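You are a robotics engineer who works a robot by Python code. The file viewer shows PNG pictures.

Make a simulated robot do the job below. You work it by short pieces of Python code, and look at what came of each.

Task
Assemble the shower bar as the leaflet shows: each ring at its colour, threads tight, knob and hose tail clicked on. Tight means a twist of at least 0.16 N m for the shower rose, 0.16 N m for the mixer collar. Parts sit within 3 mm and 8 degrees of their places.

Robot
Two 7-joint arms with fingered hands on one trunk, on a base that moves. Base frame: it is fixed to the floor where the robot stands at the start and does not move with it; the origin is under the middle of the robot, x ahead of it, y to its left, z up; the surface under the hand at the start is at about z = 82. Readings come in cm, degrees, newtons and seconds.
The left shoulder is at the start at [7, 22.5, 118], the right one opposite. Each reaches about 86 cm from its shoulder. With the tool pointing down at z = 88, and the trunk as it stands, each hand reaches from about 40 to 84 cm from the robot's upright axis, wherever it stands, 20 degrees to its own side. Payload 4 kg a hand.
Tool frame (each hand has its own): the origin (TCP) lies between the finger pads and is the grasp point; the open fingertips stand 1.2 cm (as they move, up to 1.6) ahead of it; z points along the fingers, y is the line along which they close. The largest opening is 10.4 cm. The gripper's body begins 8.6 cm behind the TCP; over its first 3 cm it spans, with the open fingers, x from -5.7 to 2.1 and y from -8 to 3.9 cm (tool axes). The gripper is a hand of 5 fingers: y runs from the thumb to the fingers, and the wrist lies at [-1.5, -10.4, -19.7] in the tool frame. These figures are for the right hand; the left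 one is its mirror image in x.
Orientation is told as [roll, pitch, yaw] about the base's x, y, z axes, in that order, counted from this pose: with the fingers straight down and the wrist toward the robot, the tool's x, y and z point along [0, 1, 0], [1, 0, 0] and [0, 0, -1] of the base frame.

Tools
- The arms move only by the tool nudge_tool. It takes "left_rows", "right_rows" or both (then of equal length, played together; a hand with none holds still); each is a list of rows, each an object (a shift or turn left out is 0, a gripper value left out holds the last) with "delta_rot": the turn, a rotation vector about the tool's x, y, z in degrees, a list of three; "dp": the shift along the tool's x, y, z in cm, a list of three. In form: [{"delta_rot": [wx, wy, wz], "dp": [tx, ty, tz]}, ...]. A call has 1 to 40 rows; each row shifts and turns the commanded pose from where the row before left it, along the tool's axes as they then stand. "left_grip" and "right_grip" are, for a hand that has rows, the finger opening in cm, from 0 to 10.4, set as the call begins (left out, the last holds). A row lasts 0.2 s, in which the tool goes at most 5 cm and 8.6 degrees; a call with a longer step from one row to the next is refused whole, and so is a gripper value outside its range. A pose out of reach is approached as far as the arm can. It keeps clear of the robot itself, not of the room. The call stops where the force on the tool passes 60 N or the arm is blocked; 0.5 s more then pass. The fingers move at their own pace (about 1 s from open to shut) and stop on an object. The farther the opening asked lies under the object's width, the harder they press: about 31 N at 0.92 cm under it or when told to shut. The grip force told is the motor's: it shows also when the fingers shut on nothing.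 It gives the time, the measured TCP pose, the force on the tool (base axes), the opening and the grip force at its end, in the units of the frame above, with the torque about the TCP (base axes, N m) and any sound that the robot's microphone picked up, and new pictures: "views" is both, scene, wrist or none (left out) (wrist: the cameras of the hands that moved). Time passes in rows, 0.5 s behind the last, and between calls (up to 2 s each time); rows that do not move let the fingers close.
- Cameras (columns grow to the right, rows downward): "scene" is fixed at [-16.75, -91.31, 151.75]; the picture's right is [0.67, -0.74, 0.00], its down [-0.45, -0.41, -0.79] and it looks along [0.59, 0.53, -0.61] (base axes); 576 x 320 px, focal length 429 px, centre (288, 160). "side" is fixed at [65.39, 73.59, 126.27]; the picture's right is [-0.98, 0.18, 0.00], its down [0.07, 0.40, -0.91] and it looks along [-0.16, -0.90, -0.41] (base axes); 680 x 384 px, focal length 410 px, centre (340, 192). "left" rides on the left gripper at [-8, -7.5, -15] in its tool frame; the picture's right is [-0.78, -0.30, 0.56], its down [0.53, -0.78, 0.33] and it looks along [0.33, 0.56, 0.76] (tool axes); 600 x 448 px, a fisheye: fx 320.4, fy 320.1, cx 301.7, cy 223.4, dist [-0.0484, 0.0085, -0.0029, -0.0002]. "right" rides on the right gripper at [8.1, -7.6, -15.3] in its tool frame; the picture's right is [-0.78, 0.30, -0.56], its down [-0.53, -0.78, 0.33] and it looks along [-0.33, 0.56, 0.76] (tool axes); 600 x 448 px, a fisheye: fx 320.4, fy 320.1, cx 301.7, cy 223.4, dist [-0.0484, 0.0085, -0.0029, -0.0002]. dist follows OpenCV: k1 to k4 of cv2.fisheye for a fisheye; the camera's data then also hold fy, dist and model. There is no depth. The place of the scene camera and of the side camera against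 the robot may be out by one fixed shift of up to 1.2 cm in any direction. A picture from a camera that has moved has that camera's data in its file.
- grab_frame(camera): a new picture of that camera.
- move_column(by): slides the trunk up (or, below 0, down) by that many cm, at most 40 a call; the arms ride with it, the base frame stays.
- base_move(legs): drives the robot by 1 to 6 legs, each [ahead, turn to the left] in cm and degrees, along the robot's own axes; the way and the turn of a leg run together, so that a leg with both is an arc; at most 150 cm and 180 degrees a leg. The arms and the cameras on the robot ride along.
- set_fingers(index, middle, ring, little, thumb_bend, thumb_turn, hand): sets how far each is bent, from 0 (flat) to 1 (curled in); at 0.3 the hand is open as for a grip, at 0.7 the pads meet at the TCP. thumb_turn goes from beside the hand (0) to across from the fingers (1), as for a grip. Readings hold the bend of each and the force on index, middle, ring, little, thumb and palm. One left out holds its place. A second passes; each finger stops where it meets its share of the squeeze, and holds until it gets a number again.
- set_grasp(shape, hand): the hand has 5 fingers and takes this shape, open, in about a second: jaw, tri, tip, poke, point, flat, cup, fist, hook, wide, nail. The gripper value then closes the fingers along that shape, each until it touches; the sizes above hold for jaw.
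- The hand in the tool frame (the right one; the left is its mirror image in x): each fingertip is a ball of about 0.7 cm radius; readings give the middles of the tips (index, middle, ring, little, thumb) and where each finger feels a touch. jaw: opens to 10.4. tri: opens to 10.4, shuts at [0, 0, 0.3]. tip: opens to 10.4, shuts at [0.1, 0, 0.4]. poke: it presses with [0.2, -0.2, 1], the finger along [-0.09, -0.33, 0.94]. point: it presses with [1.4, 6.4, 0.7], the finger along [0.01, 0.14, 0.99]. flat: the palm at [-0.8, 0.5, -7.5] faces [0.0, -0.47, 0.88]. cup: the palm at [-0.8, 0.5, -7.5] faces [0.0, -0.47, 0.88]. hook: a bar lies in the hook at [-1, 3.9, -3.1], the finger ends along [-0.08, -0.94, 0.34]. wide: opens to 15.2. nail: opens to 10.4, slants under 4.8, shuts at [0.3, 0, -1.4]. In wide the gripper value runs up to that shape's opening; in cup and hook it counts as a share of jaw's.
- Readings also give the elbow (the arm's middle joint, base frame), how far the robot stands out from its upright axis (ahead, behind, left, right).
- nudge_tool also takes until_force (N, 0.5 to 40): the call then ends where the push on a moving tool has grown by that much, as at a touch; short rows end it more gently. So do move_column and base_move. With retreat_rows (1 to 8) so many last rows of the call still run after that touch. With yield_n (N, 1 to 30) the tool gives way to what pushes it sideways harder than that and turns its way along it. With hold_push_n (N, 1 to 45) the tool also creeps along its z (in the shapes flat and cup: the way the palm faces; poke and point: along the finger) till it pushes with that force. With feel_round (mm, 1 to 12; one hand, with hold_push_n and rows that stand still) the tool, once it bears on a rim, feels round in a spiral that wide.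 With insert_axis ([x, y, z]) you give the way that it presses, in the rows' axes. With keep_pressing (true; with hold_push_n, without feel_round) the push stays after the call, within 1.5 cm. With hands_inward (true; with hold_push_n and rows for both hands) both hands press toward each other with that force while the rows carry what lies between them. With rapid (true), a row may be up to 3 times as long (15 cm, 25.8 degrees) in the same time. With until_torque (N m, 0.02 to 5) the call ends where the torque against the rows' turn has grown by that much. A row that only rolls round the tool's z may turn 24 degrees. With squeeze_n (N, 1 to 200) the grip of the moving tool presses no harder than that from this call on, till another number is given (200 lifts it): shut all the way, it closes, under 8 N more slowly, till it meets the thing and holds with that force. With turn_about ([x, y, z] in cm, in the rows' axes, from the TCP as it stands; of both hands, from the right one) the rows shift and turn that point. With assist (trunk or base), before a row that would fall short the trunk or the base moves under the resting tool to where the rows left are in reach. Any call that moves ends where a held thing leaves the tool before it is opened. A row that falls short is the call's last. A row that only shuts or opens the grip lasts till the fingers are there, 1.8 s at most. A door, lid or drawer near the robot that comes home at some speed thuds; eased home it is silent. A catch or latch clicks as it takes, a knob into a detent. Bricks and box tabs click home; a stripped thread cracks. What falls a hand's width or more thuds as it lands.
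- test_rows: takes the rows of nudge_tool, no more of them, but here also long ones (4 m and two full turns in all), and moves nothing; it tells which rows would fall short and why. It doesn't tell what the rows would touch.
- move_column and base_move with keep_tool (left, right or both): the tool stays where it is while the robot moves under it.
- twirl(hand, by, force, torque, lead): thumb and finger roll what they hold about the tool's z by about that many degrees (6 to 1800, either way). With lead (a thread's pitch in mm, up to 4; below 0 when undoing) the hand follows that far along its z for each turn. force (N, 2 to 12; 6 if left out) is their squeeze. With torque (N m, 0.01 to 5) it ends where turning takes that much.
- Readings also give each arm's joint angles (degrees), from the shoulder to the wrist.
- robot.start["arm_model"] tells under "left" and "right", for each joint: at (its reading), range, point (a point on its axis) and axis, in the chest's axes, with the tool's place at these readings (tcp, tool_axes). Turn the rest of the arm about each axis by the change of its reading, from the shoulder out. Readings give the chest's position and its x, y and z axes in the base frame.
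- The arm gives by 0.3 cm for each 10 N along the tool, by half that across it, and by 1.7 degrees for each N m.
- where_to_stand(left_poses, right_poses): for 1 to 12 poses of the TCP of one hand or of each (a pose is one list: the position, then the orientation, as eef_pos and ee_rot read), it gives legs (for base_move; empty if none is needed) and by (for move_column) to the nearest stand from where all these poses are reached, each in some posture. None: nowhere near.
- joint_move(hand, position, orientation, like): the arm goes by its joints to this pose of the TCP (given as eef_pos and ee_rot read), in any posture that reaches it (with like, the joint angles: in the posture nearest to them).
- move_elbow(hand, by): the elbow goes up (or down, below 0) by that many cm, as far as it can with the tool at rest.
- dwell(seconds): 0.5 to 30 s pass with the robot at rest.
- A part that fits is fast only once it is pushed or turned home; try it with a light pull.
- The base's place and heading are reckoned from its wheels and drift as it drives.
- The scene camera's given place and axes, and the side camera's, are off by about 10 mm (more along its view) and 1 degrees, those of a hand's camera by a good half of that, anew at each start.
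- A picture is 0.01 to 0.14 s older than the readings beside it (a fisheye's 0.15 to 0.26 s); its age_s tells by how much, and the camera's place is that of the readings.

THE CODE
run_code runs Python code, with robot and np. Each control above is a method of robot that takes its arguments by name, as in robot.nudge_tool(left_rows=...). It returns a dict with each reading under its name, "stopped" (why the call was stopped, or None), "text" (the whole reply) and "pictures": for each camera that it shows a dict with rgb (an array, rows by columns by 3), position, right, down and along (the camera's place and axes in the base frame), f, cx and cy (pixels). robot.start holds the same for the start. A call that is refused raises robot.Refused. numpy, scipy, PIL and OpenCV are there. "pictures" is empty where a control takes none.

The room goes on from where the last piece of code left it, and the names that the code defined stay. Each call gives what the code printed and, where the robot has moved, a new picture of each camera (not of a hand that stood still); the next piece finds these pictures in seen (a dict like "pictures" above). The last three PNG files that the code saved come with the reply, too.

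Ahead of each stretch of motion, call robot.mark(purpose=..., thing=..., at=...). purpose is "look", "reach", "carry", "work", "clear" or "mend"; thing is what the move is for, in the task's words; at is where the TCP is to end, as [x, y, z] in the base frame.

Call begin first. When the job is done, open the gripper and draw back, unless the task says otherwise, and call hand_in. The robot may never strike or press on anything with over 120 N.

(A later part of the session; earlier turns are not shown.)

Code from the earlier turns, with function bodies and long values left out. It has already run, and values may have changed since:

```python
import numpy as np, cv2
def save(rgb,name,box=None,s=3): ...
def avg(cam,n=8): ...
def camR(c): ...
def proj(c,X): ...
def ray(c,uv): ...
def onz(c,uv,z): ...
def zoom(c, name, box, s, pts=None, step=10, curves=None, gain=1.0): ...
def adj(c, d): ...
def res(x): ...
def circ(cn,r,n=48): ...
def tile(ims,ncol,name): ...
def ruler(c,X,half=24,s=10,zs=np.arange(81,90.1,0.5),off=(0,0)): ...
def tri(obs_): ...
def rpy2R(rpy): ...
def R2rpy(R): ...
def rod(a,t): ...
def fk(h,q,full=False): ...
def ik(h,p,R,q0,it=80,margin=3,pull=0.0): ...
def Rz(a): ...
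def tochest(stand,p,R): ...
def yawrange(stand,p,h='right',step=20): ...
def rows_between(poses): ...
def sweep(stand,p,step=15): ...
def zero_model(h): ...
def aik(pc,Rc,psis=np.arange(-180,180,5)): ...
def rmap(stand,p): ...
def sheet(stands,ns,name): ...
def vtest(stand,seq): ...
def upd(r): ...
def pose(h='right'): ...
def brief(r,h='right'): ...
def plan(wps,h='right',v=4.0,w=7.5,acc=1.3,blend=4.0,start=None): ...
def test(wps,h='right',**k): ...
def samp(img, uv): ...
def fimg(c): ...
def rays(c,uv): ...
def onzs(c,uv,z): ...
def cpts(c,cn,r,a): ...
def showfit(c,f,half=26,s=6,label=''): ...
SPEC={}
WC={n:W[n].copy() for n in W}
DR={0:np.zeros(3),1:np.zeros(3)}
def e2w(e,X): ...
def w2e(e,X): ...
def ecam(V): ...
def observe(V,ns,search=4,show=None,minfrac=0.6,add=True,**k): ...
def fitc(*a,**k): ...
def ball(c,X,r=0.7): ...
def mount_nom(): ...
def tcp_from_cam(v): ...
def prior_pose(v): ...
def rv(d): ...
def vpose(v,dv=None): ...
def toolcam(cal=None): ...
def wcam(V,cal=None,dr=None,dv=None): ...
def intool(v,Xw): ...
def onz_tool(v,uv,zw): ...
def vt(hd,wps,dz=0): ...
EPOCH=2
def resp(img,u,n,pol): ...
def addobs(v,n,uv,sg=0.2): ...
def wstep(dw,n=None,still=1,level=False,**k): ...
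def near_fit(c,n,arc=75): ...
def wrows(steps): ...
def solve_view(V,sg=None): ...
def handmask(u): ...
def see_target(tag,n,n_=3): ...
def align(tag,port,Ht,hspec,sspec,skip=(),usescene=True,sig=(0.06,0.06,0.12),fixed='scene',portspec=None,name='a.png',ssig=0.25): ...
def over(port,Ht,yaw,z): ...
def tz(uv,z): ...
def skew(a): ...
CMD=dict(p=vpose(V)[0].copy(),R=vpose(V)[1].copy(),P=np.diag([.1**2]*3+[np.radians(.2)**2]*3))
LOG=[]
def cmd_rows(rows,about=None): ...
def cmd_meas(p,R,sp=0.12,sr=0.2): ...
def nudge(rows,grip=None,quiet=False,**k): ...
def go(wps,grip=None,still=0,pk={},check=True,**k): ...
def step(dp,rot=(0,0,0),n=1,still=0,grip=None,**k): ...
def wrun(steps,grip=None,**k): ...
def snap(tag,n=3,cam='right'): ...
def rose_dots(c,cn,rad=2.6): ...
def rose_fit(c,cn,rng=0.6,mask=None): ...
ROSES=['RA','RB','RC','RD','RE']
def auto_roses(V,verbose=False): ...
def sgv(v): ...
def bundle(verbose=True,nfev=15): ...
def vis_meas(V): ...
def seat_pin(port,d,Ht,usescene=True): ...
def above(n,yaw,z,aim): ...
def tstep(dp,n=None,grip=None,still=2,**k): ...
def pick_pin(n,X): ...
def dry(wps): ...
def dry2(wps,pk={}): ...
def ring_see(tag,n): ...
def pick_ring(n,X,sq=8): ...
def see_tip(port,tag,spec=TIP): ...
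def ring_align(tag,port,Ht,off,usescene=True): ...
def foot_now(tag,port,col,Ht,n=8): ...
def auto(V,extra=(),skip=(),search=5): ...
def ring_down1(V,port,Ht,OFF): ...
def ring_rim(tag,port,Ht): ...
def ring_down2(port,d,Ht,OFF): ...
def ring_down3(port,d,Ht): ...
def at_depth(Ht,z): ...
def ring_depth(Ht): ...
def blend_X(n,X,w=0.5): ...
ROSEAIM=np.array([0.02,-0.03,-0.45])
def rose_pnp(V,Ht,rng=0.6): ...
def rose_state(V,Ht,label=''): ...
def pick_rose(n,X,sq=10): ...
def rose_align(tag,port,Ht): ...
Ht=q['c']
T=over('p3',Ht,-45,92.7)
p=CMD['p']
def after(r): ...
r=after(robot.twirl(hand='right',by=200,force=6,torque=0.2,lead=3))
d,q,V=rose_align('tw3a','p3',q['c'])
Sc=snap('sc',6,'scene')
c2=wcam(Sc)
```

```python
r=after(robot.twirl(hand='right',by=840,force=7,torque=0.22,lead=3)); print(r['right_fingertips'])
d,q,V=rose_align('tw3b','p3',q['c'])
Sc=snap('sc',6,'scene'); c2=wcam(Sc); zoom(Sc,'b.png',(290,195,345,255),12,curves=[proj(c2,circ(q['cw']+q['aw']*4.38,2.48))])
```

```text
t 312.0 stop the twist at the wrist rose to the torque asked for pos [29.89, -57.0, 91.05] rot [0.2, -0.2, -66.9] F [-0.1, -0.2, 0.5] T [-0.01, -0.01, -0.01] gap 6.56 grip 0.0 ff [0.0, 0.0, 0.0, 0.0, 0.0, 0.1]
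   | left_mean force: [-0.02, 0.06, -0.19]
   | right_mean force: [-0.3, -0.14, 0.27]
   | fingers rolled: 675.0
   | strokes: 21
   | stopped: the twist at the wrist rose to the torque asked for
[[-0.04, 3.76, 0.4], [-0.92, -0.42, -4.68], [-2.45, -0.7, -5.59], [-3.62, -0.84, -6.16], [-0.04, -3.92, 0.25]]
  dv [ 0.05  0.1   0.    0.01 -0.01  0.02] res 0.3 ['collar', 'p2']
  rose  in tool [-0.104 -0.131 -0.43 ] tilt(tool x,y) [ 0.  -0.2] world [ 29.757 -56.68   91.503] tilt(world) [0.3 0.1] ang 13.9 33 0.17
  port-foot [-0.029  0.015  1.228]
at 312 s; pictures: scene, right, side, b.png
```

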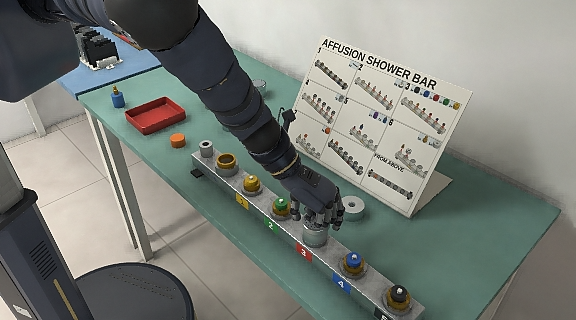

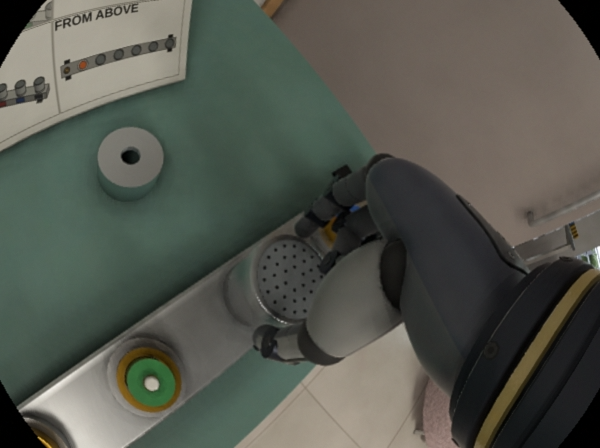

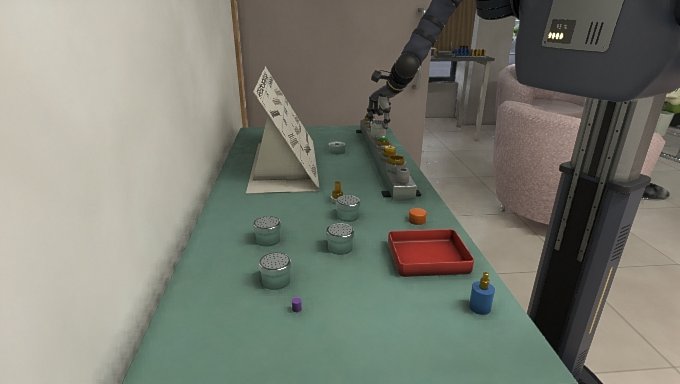

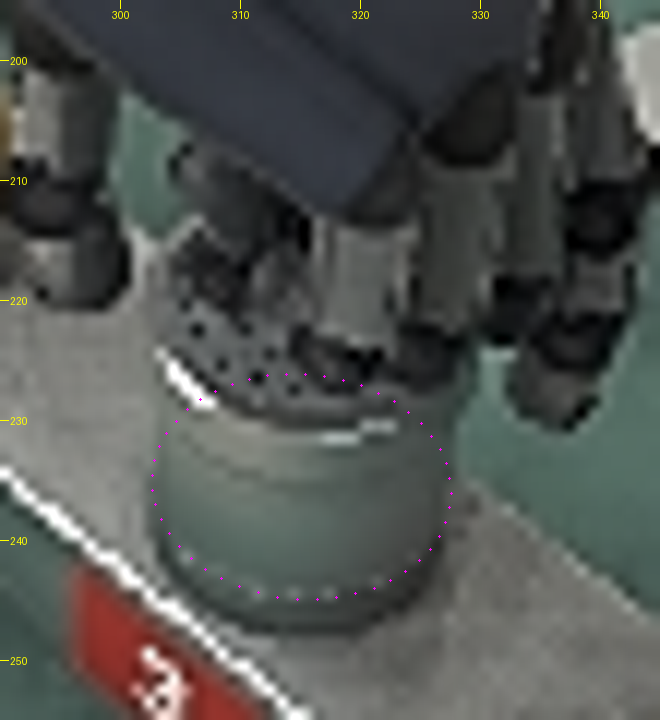

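```python
r=step([0,0,0],grip=0,squeeze_n=22,still=0)
V=snap('chk0'); o=auto(V,skip=['p3']); solve_view(V); q=rose_state(V,q['c'],'gripped')
ax=[float(q['c'][0]),float(q['c'][1]),0.0]
r=nudge([dict(delta_rot=[0,0,0.8])]*16,until_torque=0.26,turn_about=ax)
Ts=[]
r=upd(robot.dwell(seconds=0.5)); brief(r)
V=snap('chk1'); o=auto(V,skip=['p3']); solve_view(V); q=rose_state(V,q['c'],'twisted')
```

```text
t 313.7 stop None pos [29.85, -57.02, 91.04] rot [0.2, -0.2, -67.0] F [-0.2, -1.0, 0.1] T [0.0, -0.01, 0.04] gap 4.5 grip 22.2 ff [21.5, 0.0, 0.0, 0.0, 21.2, 0.0]
   | left_mean force: [0.06, -0.05, -0.06]
   | right_mean force: [-0.28, -0.36, 0.39]
   | right_touch: [[-0.05, 2.57, 0.42], -, -, -, [0.03, -2.85, 0.37]]
   | right joints allow a turn about the tool's z of: [100.0, -360.0]
  dv [-0.01  0.04 -0.01  0.01  0.01  0.02] res 0.1 ['collar', 'p2']
  rose gripped in tool [-0.016 -0.143 -0.46 ] tilt(tool x,y) [-0.2 -0.5] world [ 29.763 -56.665  91.525] tilt(world) [-0.   0.2] ang 13.9 33 0.09
t 316.4 stop stopped in row 8 (right hand): the torque grew by the amount asked; the commanded pose is now the measured one pos [29.94, -57.01, 91.05] rot [0.4, -0.2, -71.2] F [0.5, 0.6, 0.4] T [0.0, 0.01, 0.28] gap 4.36 grip 22.3 ff [21.7, 0.0, 0.0, 0.0, 20.1, 0.0]
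   | right_touch: [[-0.02, 2.58, 0.34], -, -, -, [-0.23, -2.84, 0.46]]
   | right joints allow a turn about the tool's z of: [100.0, -360.0]
   | stopped in row 8 (right hand): the torque grew by the amount asked; the commanded pose is now the measured one
   cmd [ 29.94 -57.01  91.05] [  0.4  -0.2 -71.2] reading-cmd [0. 0. 0. 0. 0. 0.]
t 316.9 stop None pos [29.93, -57.02, 91.05] rot [0.3, -0.2, -71.2] F [-0.8, -0.7, -0.4] T [0.03, 0.02, 0.35] gap 4.36 grip 21.6 ff [21.8, 0.1, 0.0, 0.0, 19.6, 0.1]
   | left_mean force: [0.05, 0.2, 0.06]
   | right_mean force: [-0.03, 0.27, 0.23]
   | right_touch: [[0.0, 2.65, 0.4], -, -, -, [-0.14, -2.89, 0.48]]
  dv [ 0.03  0.06  0.01  0.01 -0.01  0.04] res 0.5 ['collar', 'p2']
  rose twisted in tool [-0.143 -0.157 -0.435] tilt(tool x,y) [-0.  -0.1] world [ 29.761 -56.674  91.505] tilt(world) [0.4 0.1] ang 13.8 33 0.1
at 317 s; pictures: scene, right, side
```

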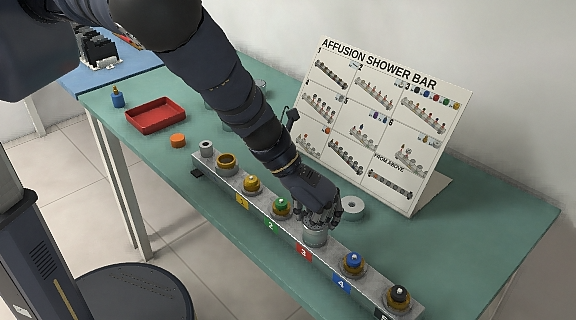

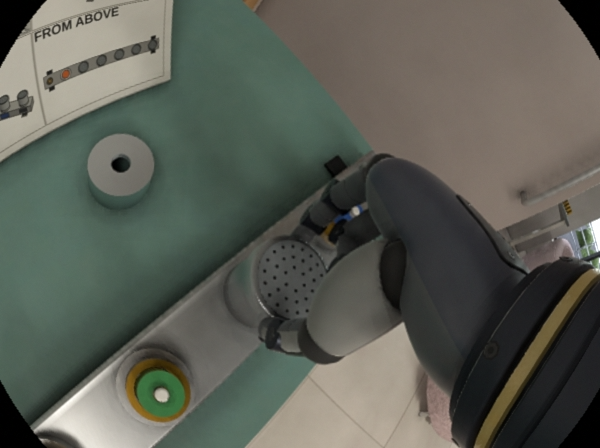

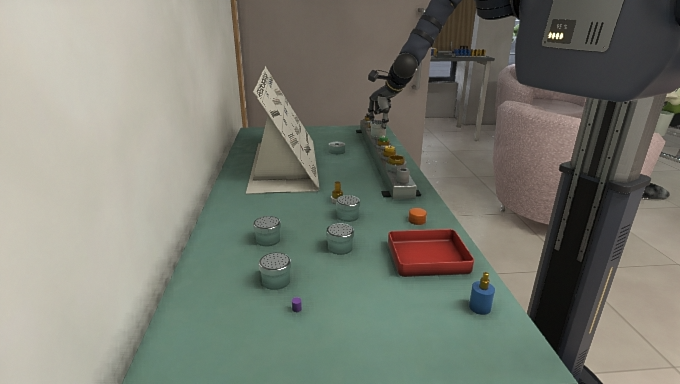

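```python
MOUNT={'p3':q}
def leave_rose(port,thing):
    p=CMD['p']; robot.mark(purpose='clear',thing=thing,at=[float(p[0]),float(p[1]),96])
    r=step([0,0,0],grip=6.7,quiet=True); SPEC.pop(port,None)
def add_mounted(port,q):
    n='M'+port[1]; WC[n]=np.r_[WC[port][:2],q['cw'][2]]; ROSES.append(n)
leave_rose('p3','first shower rose, tight on port 3'); add_mounted('p3',q)
def fetch_rose(n,yaw,via,thing):
    T=above(n,yaw,89.3,ROSEAIM); p=CMD['p']
    robot.mark(purpose='reach',thing=thing,at=[float(T[0]),float(T[1]),86.1])
    r=go([(np.r_[p[:2],95.8],None)]+via+[([T[0],T[1],94.5],yaw),(T,yaw)],pk=dict(blend=4,v=4.5,w=8),still=2); print(r['right_joint angles'])
    V=snap('hov'+n); o=auto(V); solve_view(V); X=intool(V,onz(wcam(V),o[n]['uv'],WC[n][2])); print(X.round(3)); e=vis_meas(V)
    assert np.abs((X-ROSEAIM)[:2]).max()<0.45
    return pick_rose(n,blend_X(n,X))
V,q=fetch_rose('RD',10,[([44,-30,95.8],-18)],'second shower rose')
```

```text
t 322.4 stop None pos [49.68, -9.7, 89.31] rot [0.1, 0.0, 9.6] F [-0.4, 0.5, 0.4] T [-0.02, 0.03, 0.02] gap 6.79 grip 0.0 ff [0.1, 0.0, 0.1, 0.0, 0.0, 0.1]
   | left_mean force: [-0.12, 0.01, -0.2]
   | right_mean force: [0.07, -0.02, -0.38]
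   | right joints allow a turn about the tool's z of: [100.0, -50.0]
   cmd [49.61 -9.76 89.32] [0.  0.  9.8] reading-cmd [ 0.3   0.02  0.01  0.1   0.02 -0.4 ]
[61.8, 64.7, -103.6, 124.4, 14.8, -65.3, 97.1]
  dv [ 0.09  0.05 -0.03  0.02 -0.01 -0.06] res 0.3 ['RA', 'RB', 'RC', 'RD']
[-0.012 -0.362  2.755]
t 323.6 stop None pos [49.47, -9.72, 86.07] rot [0.2, 0.0, 9.6] F [-0.5, -0.1, 0.0] T [0.0, 0.02, 0.0] gap 6.79 grip 0.1 ff [0.0, 0.0, 0.0, 0.1, 0.1, 0.0]
   | left_mean force: [0.25, 0.27, -0.44]
   | right_mean force: [0.32, 0.49, -0.4]
   | right joints allow a turn about the tool's z of: [100.0, -60.0]
   cmd [49.39 -9.76 86.08] [ 0.1 -0.   9.7] reading-cmd [ 0.11  0.04 -0.01  0.17  0.04 -0.15]
  dv [ 0.05 -0.05  0.01  0.01 -0.02  0.  ] res 0.3 ['RB', 'RC', 'RD']
  rose  in tool [ 0.108 -0.131 -0.444] tilt(tool x,y) [-0.  -0.1] world [49.279 -9.573 86.533] tilt(world) [-0.  0.] ang 16.2 35 0.18
t 325.1 stop None pos [49.48, -9.74, 86.1] rot [0.1, 0.0, 9.5] F [-0.2, -0.1, 0.4] T [-0.02, -0.01, -0.01] gap 4.9 grip 9.8 ff [9.8, 0.0, 0.0, 0.0, 9.6, 0.0]
   | left_mean force: [-0.06, 0.21, 0.05]
   | right_mean force: [-0.07, -0.26, 0.06]
   | right_touch: [[0.07, 2.68, 0.36], -, -, -, [0.04, -3.01, 0.46]]
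   | right joints allow a turn about the tool's z of: [100.0, -60.0]
[[0.03, 2.97, 0.32], [-0.93, -0.34, -5.19], [-2.46, -0.71, -5.96], [-3.66, -0.67, -6.63], [-0.02, -3.4, 0.3]]
  rose  in tool [ 0.092 -0.141 -0.434] tilt(tool x,y) [-0.1 -0.2] world [49.272 -9.59  86.523] tilt(world) [-0.1 -0.1] ang 16.2 34 0.25
at 325 s; pictures: scene, right, side, a.png
```

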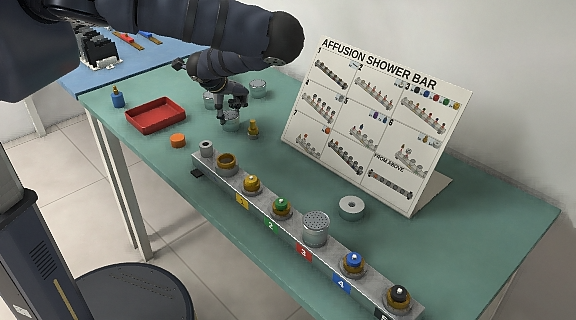

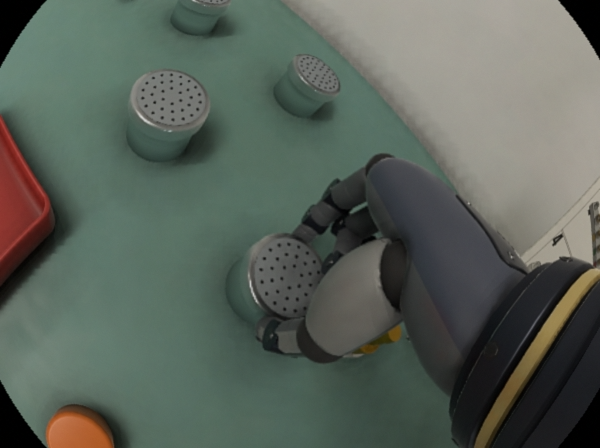

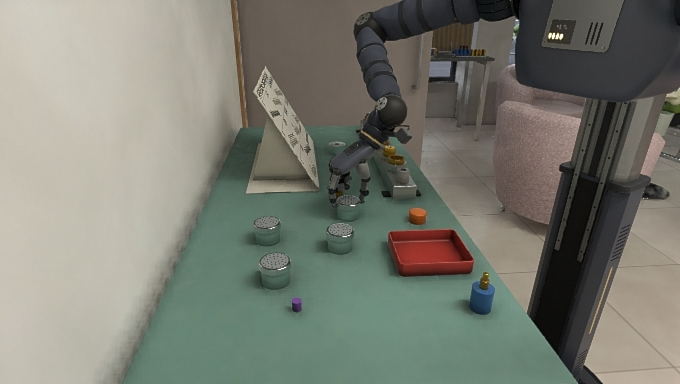

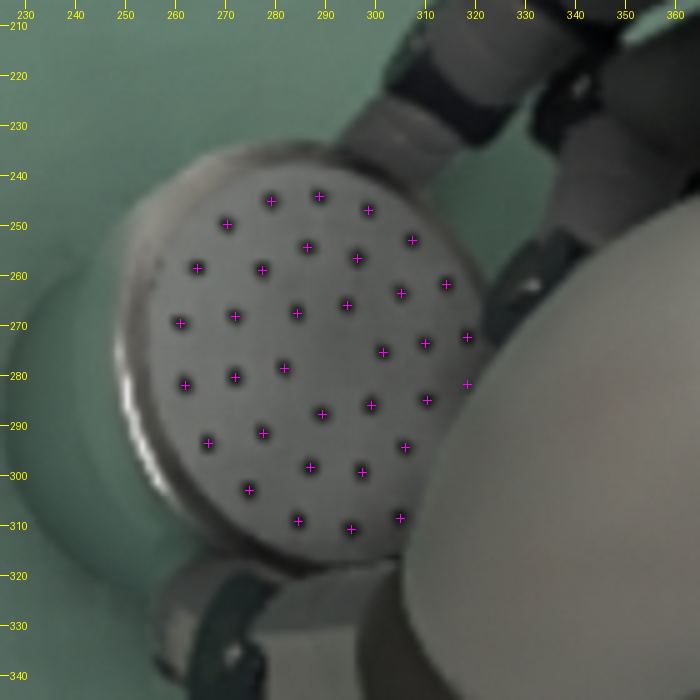

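```python
import inspect
p=CMD['p']
for port,yaws in (('p4',(-45,-50,-58)),('p5',(-45,-50,-55,-60))):
  for yaw in yaws:
    T=over(port,q['c'],yaw,92.7)
    wps=[(p+[0,0,8],None),([44,-32,97.2],-18),([T[0]+1,T[1]+1,97.2],yaw),(T,yaw)]
    a=dry2(wps,dict(blend=3,v=4.0))
    T2=T.copy();T2[2]=91.0
    b=[dry([(p+[0,0,8],9.6),([44,-32,97.2],-18),([T[0],T[1],97.2],yaw),(T2,yaw),(T2,yaw-dy)]) for dy in (15,30,45)]
    print(port,yaw,T.round(2),a,b)
```

```text
p4 -45 [ 28.86 -66.87  92.7 ] (22, 'ok') ['ok', 'ok', 'ok']
p4 -50 [ 28.85 -66.87  92.7 ] (22, 'ok') ['ok', 'ok', 'ok']
p4 -58 [ 28.83 -66.87  92.7 ] (22, 'ok') ['ok', 'ok', 'ok']
p5 -45 [ 27.94 -76.81  92.7 ] (24, 'ok') ['ok', 'ok', 'ok']
p5 -50 [ 27.92 -76.81  92.7 ] (24, 'ok') ['ok', 'ok', 'ok']
p5 -55 [ 27.91 -76.81  92.7 ] (24, 'ok') ['ok', 'ok', 'ok']
p5 -60 [ 27.89 -76.81  92.7 ] (24, 'ok') ['ok', 'ok', 'ok']
at 325 s; pictures: scene, side
```

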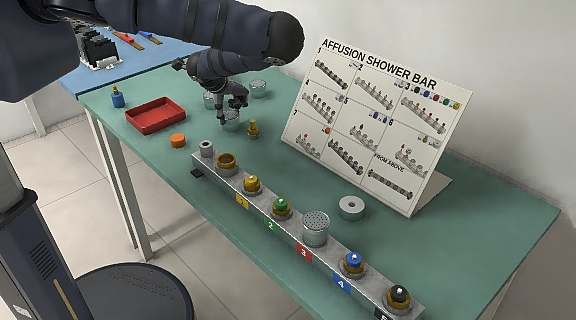

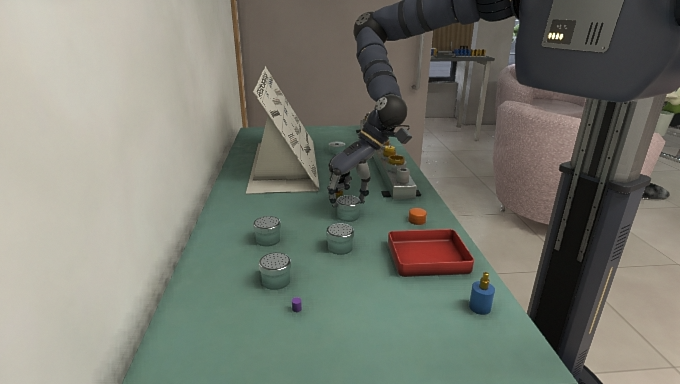

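```python
port='p5'; yaw=-52; p=CMD['p']
T=over(port,q['c'],yaw,92.7)
robot.mark(purpose='carry',thing='shower rose for port 5',at=[float(T[0]),float(T[1]),92.0])
r=go([(p+[0,0,8],None),([44,-32,97.2],-18),([T[0],T[1],97.2],yaw),(T,yaw)],pk=dict(blend=3,v=3.8),still=2)
print(r['right_joint angles'])
d,q,V=rose_align('roseP5',port,q['c'])
zoom(V,'a.png',(200,180,400,380),4,pts=q['pts'])
```

```text
t 330.7 stop None pos [27.8, -76.67, 92.82] rot [0.0, -0.2, -52.3] F [-1.0, -0.3, -1.5] T [-0.01, 0.0, -0.01] gap 4.82 grip 10.0 ff [8.6, 0.0, 0.1, 0.0, 9.0, 0.0]
   | left_mean force: [0.16, -0.09, 0.03]
   | right_mean force: [0.03, 0.14, -0.95]
   | right_touch: [[0.08, 2.66, 0.58], -, -, -, [0.03, -2.89, 0.42]]
   | right joints allow a turn about the tool's z of: [120.0, -60.0]
   cmd [ 27.84 -76.77  92.76] [ -0.   -0.1 -52.1] reading-cmd [-0.12  0.14  0.12 -0.16 -0.12 -0.3 ]
[64.6, 121.1, -134.0, 72.5, 32.3, 4.5, 102.7]
  dv [-0.09  0.1  -0.    0.01  0.01  0.02] res 0.4 ['p4']
  rose  in tool [ 0.126 -0.157 -0.346] tilt(tool x,y) [ 0.1 -0.1] world [ 27.726 -76.28   93.155] tilt(world) [-0.  0.] ang 15.0 35 0.22
  port-foot [ 0.194 -0.262 -0.423]
at 331 s; pictures: scene, right, side, a.png
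```

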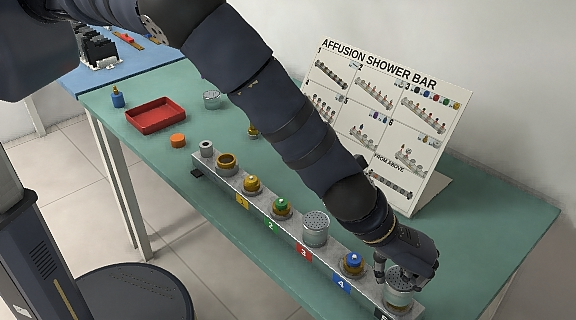

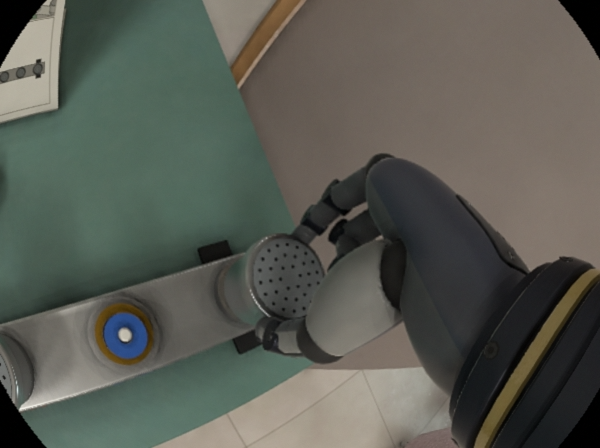

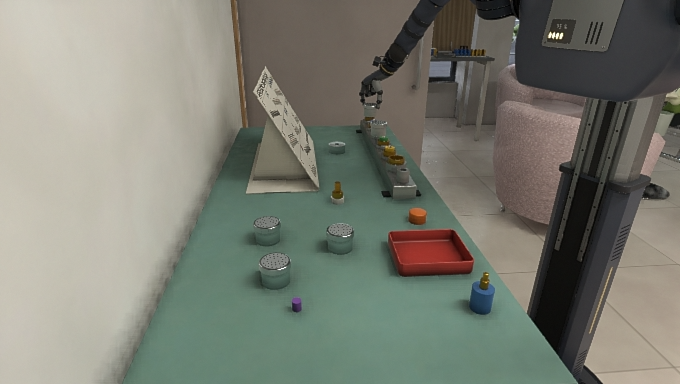

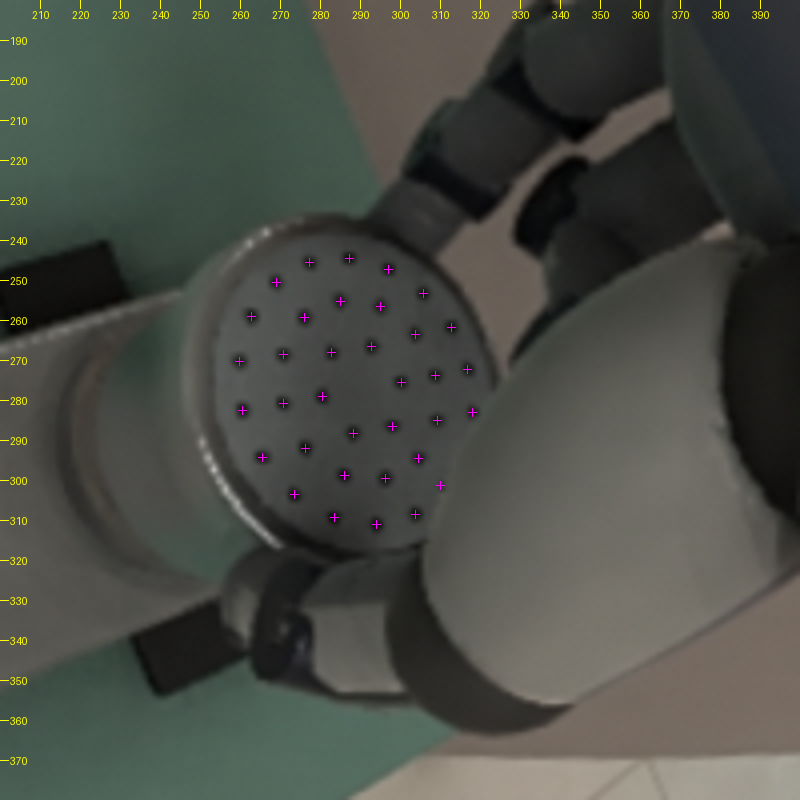

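```python
r=wrun([[d[0]*.85,d[1]*.85,-0.15],[0,0,0],[0,0,0]])
d,q,V=rose_align('roseP5b',port,q['c'])
zoom(V,'a.png',(200,180,400,380),4,pts=q['pts'])
```

```text
t 331.4 stop None pos [27.81, -77.03, 92.6] rot [0.0, -0.1, -52.3] F [-0.7, -0.1, -1.4] T [-0.01, -0.01, -0.02] gap 4.82 grip 10.1 ff [8.8, 0.0, 0.0, 0.0, 8.9, 0.1]
   | left_mean force: [-0.03, -0.19, -0.08]
   | right_mean force: [-0.17, 0.04, -0.87]
   | right_touch: [[0.03, 2.56, 0.43], -, -, -, [-0.06, -2.94, 0.41]]
   | right joints allow a turn about the tool's z of: [120.0, -60.0]
   cmd [ 27.91 -76.95  92.62] [ -0.   -0.1 -52.1] reading-cmd [-0.13 -0.08 -0.03 -0.01 -0.04 -0.18]
  dv [ 0.02  0.03 -0.    0.   -0.   -0.01] res 0.1 ['p4']
  rose  in tool [ 0.127 -0.157 -0.348] tilt(tool x,y) [ 0.  -0.2] world [ 27.908 -76.633  92.981] tilt(world) [0. 0.] ang 15.1 35 0.22
  port-foot [ 0.009  0.09  -0.248]
at 331 s; pictures: scene, right, side, a.png
```

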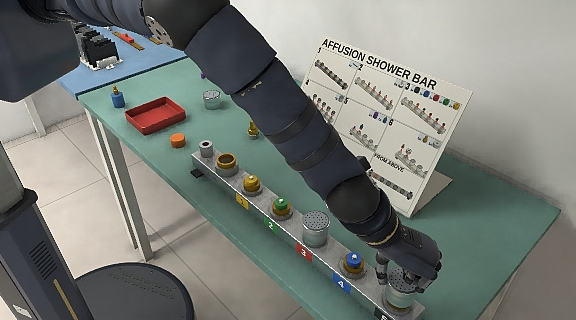

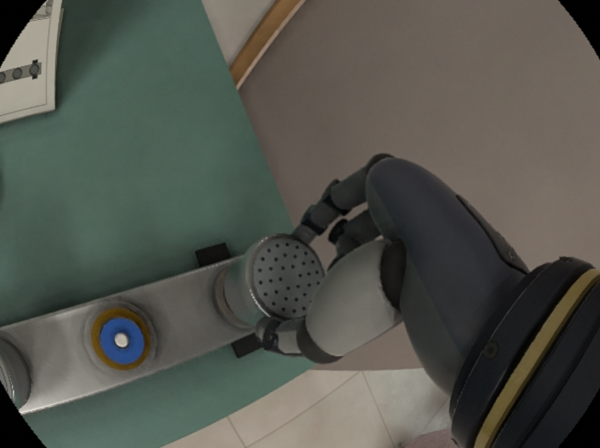

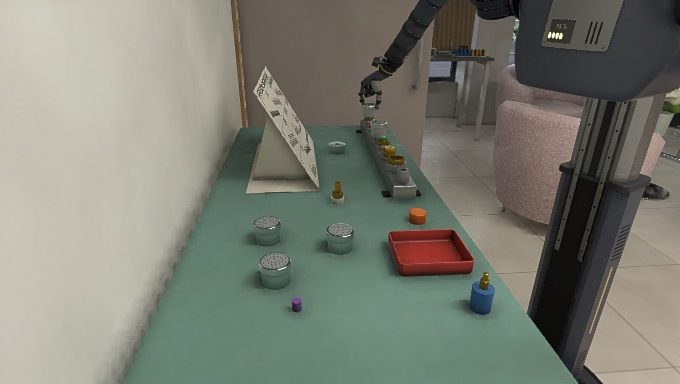

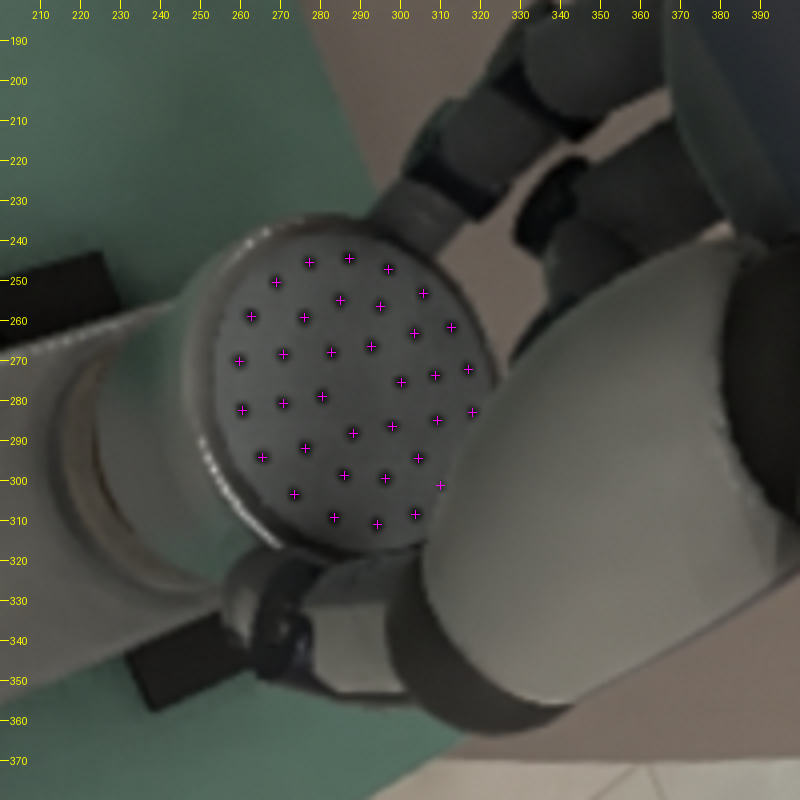

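```python
r=wrun([[d[0]*.8,d[1]*.8,-0.1]]+[[0,0,-0.1]]*12,until_force=3.0)
r=upd(robot.dwell(seconds=0.5)); brief(r)
d,q,V=rose_align('roseP5c',port,q['c'])
```

```text
t 334.3 stop stopped in row 12 (right hand): the force on the tool changed by as much as was asked; the commanded pose now lies on the row's line, as far along as the tool got pos [27.98, -76.91, 91.66] rot [-0.1, -0.2, -52.3] F [-1.1, 0.6, 0.1] T [-0.01, 0.0, 0.0] gap 4.76 grip 10.3 ff [9.3, 0.0, 0.1, 0.0, 9.7, 0.0]
   | right_touch: [[0.12, 2.56, 0.51], -, -, -, [0.08, -2.91, 0.41]]
   | right joints allow a turn about the tool's z of: [110.0, -50.0]
   | stopped in row 12 (right hand): the force on the tool changed by as much as was asked; the commanded pose now lies on the row's line, as far along as the tool got
   cmd [ 27.92 -76.88  91.66] [ -0.   -0.1 -52.2] reading-cmd [ 0.07 -0.03  0.   -0.15 -0.01 -0.15]
t 334.8 stop None pos [27.98, -76.91, 91.66] rot [-0.1, -0.2, -52.3] F [-0.6, -0.4, 0.3] T [-0.02, -0.01, -0.03] gap 4.76 grip 10.5 ff [9.3, 0.0, 0.0, 0.0, 9.8, 0.1]
   | left_mean force: [0.29, 0.23, -0.01]
   | right_mean force: [-0.67, 0.04, 0.85]
   | right_touch: [[0.09, 2.5, 0.52], -, -, -, [0.14, -3.0, 0.38]]
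  dv [-0.01  0.01 -0.    0.    0.    0.  ] res 0.0 ['p4']
  rose  in tool [ 0.144 -0.188 -0.341] tilt(tool x,y) [ 0.3 -0.1] world [ 27.91  -76.56   92.061] tilt(world) [0.3 0.2] ang 15.0 34 0.07
  port-foot [-0.015  0.004  0.672]
at 335 s; pictures: scene, right, side
```

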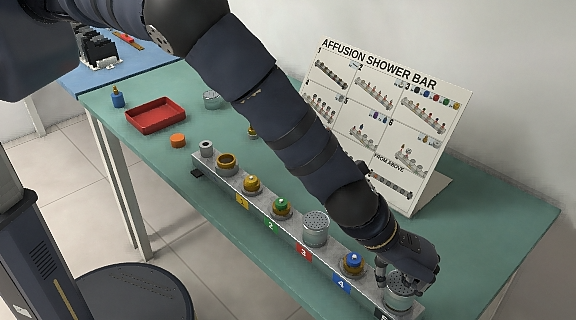

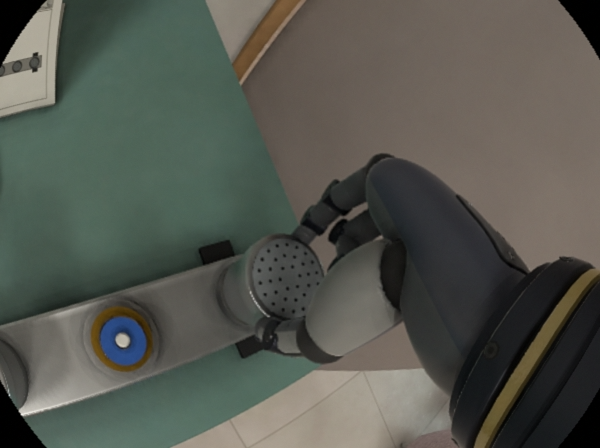

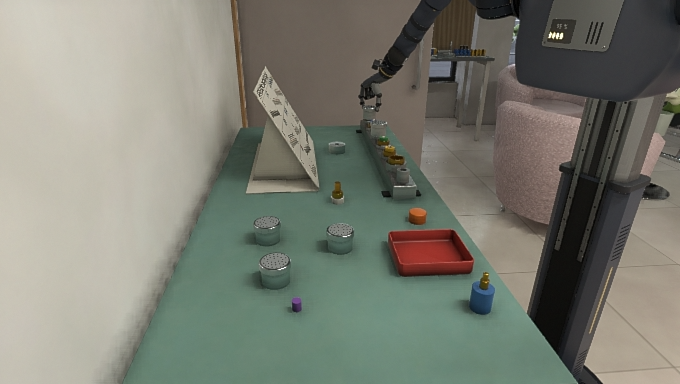

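```python
p=CMD['p']; robot.mark(purpose='work',thing='shower rose on port 5',at=[float(p[0]),float(p[1]),91.1])
r=after(robot.twirl(hand='right',by=680,force=6.5,torque=0.22,lead=3))
r=upd(robot.dwell(seconds=0.5))
d,q,V=rose_align('roseP5d',port,q['c'])
zoom(V,'a.png',(200,180,400,380),4,pts=q['pts'])
```

```text
t 374.7 stop None pos [28.05, -76.92, 91.16] rot [0.0, -0.2, -52.5] F [-0.6, 0.0, 0.3] T [-0.02, 0.02, 0.01] gap 6.61 grip 0.2 ff [0.1, 0.1, 0.0, 0.0, 0.0, 0.0]
   | fingers rolled: 679.0
   | strokes: 20
  dv [-0.03  0.03 -0.    0.    0.    0.01] res 0.1 ['p4']
  rose  in tool [ 0.1   -0.201 -0.381] tilt(tool x,y) [0.4 0. ] world [ 27.924 -76.562  91.586] tilt(world) [0.4 0.1] ang 4.9 34 0.11
  port-foot [-0.038  0.011  1.147]
at 375 s; pictures: scene, right, side, a.png
```

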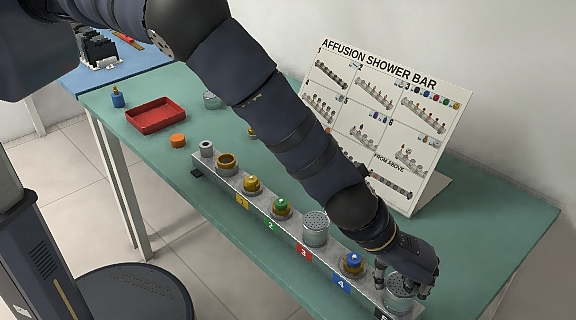

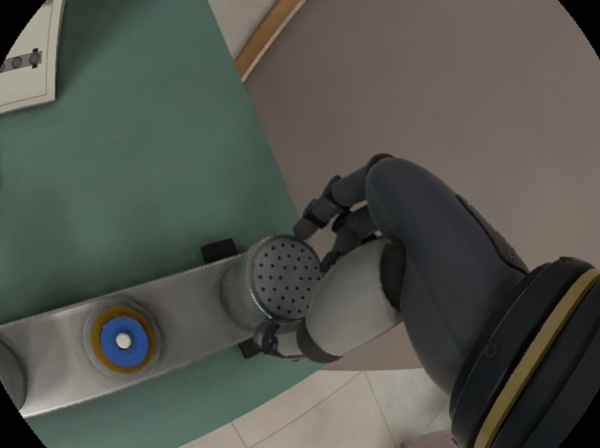

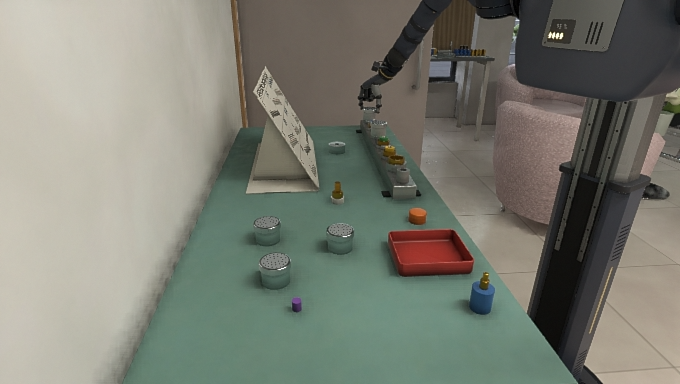

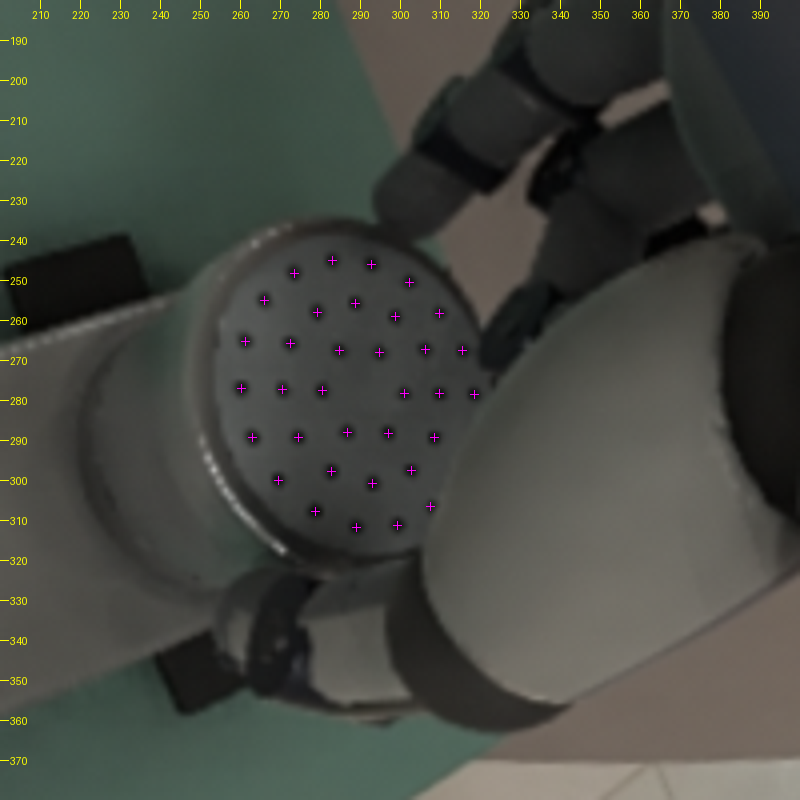

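```python
def tighten(q,fast,slow=20,tq=0.22):
    r=step([0,0,0],grip=0,squeeze_n=22)
    rows=[dict(delta_rot=[0,0,5.0],dp=[0,0,0.004])]*int(fast//5)+[dict(delta_rot=[0,0,1.5])]*slow
    t=robot.test_rows(right_rows=rows)['text']; assert t.startswith('every'),t[:200]
    r=nudge(rows,until_torque=tq,turn_about=[float(q['c'][0]),float(q['c'][1]),0])
    r=upd(robot.dwell(seconds=0.5)); brief(r)
    return r
r=tighten(q,40)
d,q,V=rose_align('roseP5e',port,q['c'])
```

```text
t 376.8 stop None pos [28.03, -76.95, 91.15] rot [-0.1, -0.2, -52.5] F [0.1, -1.8, 0.9] T [-0.01, -0.04, -0.03] gap 4.55 grip 22.1 ff [20.6, 0.0, 0.0, 0.1, 19.2, 0.0]
   | left_mean force: [0.09, -0.11, 0.07]
   | right_mean force: [0.66, -0.51, 0.0]
   | right_touch: [[0.13, 2.47, 0.41], -, -, -, [0.01, -2.84, 0.42]]
   | right joints allow a turn about the tool's z of: [110.0, -50.0]
t 382.7 stop None pos [27.54, -76.76, 91.15] rot [0.0, -0.1, -122.2] F [-2.5, -1.2, 3.1] T [-0.02, 0.05, 0.02] gap 4.35 grip 22.1 ff [22.2, 0.1, 0.1, 0.1, 19.8, 0.1]
   | right_touch: [[0.08, 2.49, 0.5], -, -, -, [0.07, -2.92, 0.3]]
   | right joints allow a turn about the tool's z of: [40.0, -120.0]
   cmd [ 27.68 -76.78  91.16] [ 1.000e-01 -1.000e-01 -1.223e+02] reading-cmd [-0.21  0.03 -0.01  0.06  0.15  0.24]
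t 383.2 stop None pos [27.54, -76.76, 91.15] rot [0.0, -0.1, -122.2] F [-2.4, -1.3, 2.6] T [-0.03, -0.01, 0.06] gap 4.35 grip 22.1 ff [22.3, 0.0, 0.0, 0.0, 19.8, 0.0]
   | left_mean force: [-0.16, -0.05, 0.24]
   | right_mean force: [-2.4, -1.19, 2.59]
   | right_touch: [[0.1, 2.46, 0.53], -, -, -, [0.1, -2.89, 0.41]]
Traceback (most recent call last):
  File "code93", line 3, in rose_align
    V=snap(tag,3); o=auto(V,skip=[port]); solve_view(V); q=rose_state(V,Ht); vis_meas(V)
                                          ~~~~~~~~~~^^^
  File "code37", line 9, in solve_view
    s=least_squares(lambda d:np.r_[((proj(wcam(V,dv=d),X)-uv)/sg).ravel(),d/SGV],np.zeros(6),loss='soft_l1'); V['dv']=s.x
  File "code37", line 9, in <lambda>
    s=least_squares(lambda d:np.r_[((proj(wcam(V,dv=d),X)-uv)/sg).ravel(),d/SGV],np.zeros(6),loss='soft_l1'); V['dv']=s.x
                                     ~~~~^^^^^^^^^^^^^^^^
  File "code3", line 10, in proj
    Y=(X-c['position'])@camR(c).T
       ~^~~~~~~~~~~~~~
ValueError: operands could not be broadcast together with shapes (1,0) (3,)
at 383 s; pictures: scene, right, side
```

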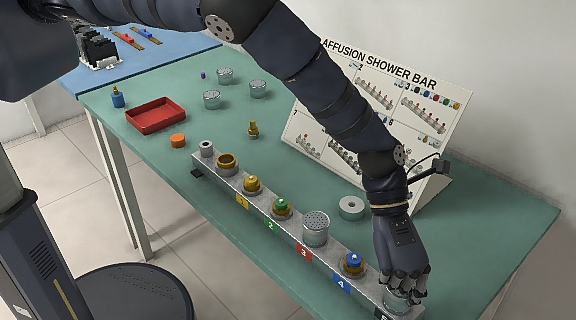

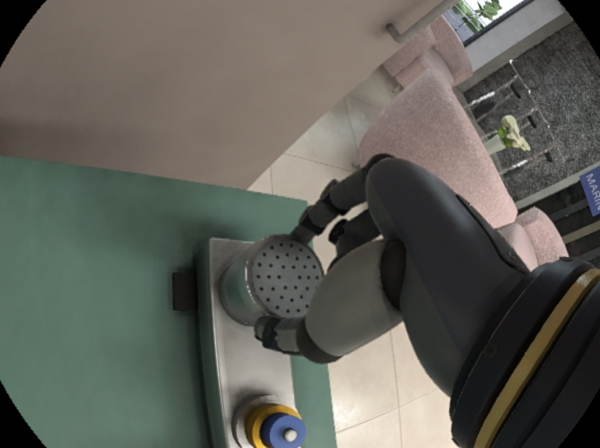

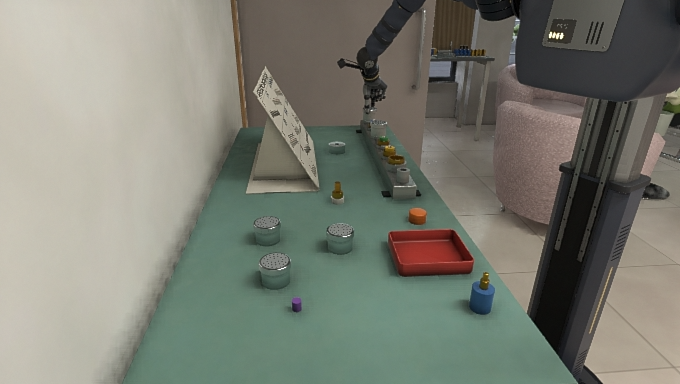

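```python
def rose_align(tag,port,Ht):
    V=snap(tag,3); o=auto(V,skip=[port])
    if o: solve_view(V)
    else: V['dv']=np.zeros(6)
    q=rose_state(V,Ht)
    if o: vis_meas(V)
    foot=q['cw']+q['aw']*4.38; d=(WC[port]-foot)@Rz(DR[EPOCH][2]); print('  port-foot',d.round(3)); return d,q,V
d,q,V=rose_align('roseP5e',port,q['c'])
zoom(V,'a.png',(200,180,400,380),4,pts=q['pts'])
for rows,k,rr in LOG[-40:]:
    if 'until_torque' in k or k.get('squeeze_n',0)>15: print(len(rows),rows[0],k,rr['time'],rr['right_torque'],rr['right_ee_rot'],rr['stopped'])
```

```text
rose  in tool [ 0.206 -0.216 -0.388] tilt(tool x,y) [ 0.2 -0.1] world [ 27.93  -76.612  91.584] tilt(world) [ 0.2 -0.3] ang 55.3 35 0.11
  port-foot [-0.03   0.091  1.148]
1 {'dp': [0.0, 0.0, 0.0], 'delta_rot': [0.0, 0.0, 0.0]} {'squeeze_n': 22} 313.7 [0.0, -0.01, 0.04] [0.2, -0.2, -67.0] None
16 {'delta_rot': [0, 0, 0.8]} {'until_torque': 0.26, 'turn_about': [-0.015711844417392932, -0.1428095888268753, 0.0]} 316.4 [0.0, 0.01, 0.28] [0.4, -0.2, -71.2] stopped in row 8 (right hand): the torque grew by the amount asked; the commanded pose is now the measured one
1 {'dp': [0.0, 0.0, 0.0], 'delta_rot': [0.0, 0.0, 0.0]} {'squeeze_n': 22} 376.8 [-0.01, -0.04, -0.03] [-0.1, -0.2, -52.5] None
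28 {'delta_rot': [0, 0, 5.0], 'dp': [0, 0, 0.004]} {'until_torque': 0.22, 'turn_about': [0.10016699660396028, -0.20064069569408663, 0]} 382.7 [-0.02, 0.05, 0.02] [0.0, -0.1, -122.2] None
at 383 s; pictures: a.png
```

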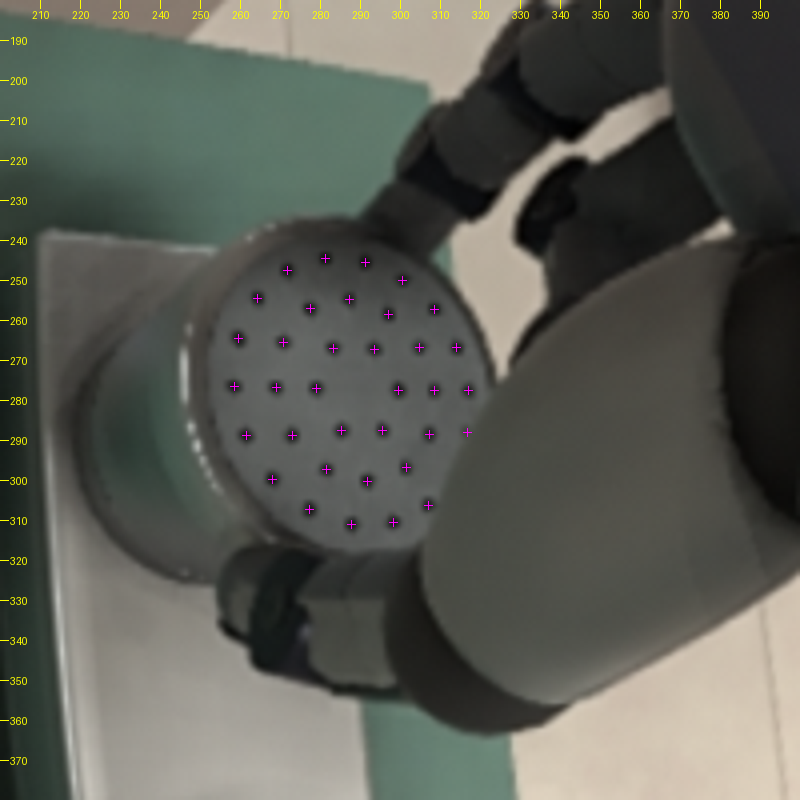

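```python
r=after(robot.twirl(hand='right',by=180,force=7,torque=0.22,lead=3)); print(r['text'][:600])
r=upd(robot.dwell(seconds=0.5))
d,q,V=rose_align('roseP5f',port,q['c'])
zoom(V,'a.png',(200,180,400,380),4,pts=q['pts'])
```

```text
t 414.2 stop the twist at the wrist rose to the torque asked for pos [27.83, -76.69, 91.0] rot [0.2, -0.1, -85.8] F [0.1, -0.4, -0.1] T [-0.01, 0.0, 0.01] gap 6.22 grip 0.0 ff [0.1, 0.1, 0.0, 0.1, 0.0, 0.0]
   | left_mean force: [-0.04, 0.05, 0.06]
   | right_mean force: [-0.92, -0.28, 0.11]
   | fingers rolled: 141.0
   | strokes: 6
   | stopped: the twist at the wrist rose to the torque asked for
time: 414.2
left_eef_pos: [11.11, 55.59, 118.73]
left_ee_rot: [0.0, -0.1, 65.8]
left_ft_force: [0.1, 0.3, -0.2]
left_mean force: [-0.04, 0.05, 0.06]
left_torque: [0.0, -0.01, 0.01]
left_finger_gap: 10.39
left_grasp_force: 0.0
left_shape: jaw
left_bend: [0.3, 0.3, 0.3, 0.3, 0.3, 0.97]
left_finger forces: [0.0, 0.0, 0.0, 0.0, 0.0, 0.0]
left_fingertips: [[-0.56, 5.77, 0.35], [1.11, 5.93, 0.37], [2.79, 5.97, -0.13], [4.35, 5.71, -1.92], [-0.08, -5.98, 0.16]]
left_joint angles: [75.6, 120.9, -60.8, 140.8, 73.1, -80.5, 69.1]
left_elbow: [-25.71, 45.62, 135.18]
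right_eef_pos: [27.83, -76.69, 91.0]
ri
  rose  in tool [ 0.157 -0.091 -0.422] tilt(tool x,y) [ 0.1 -0. ] world [ 28.007 -76.536  91.458] tilt(world) [ 0.3 -0.1] ang 15.1 36 0.13
  port-foot [-0.11   0.004  1.275]
at 415 s; pictures: scene, right, side, a.png
```

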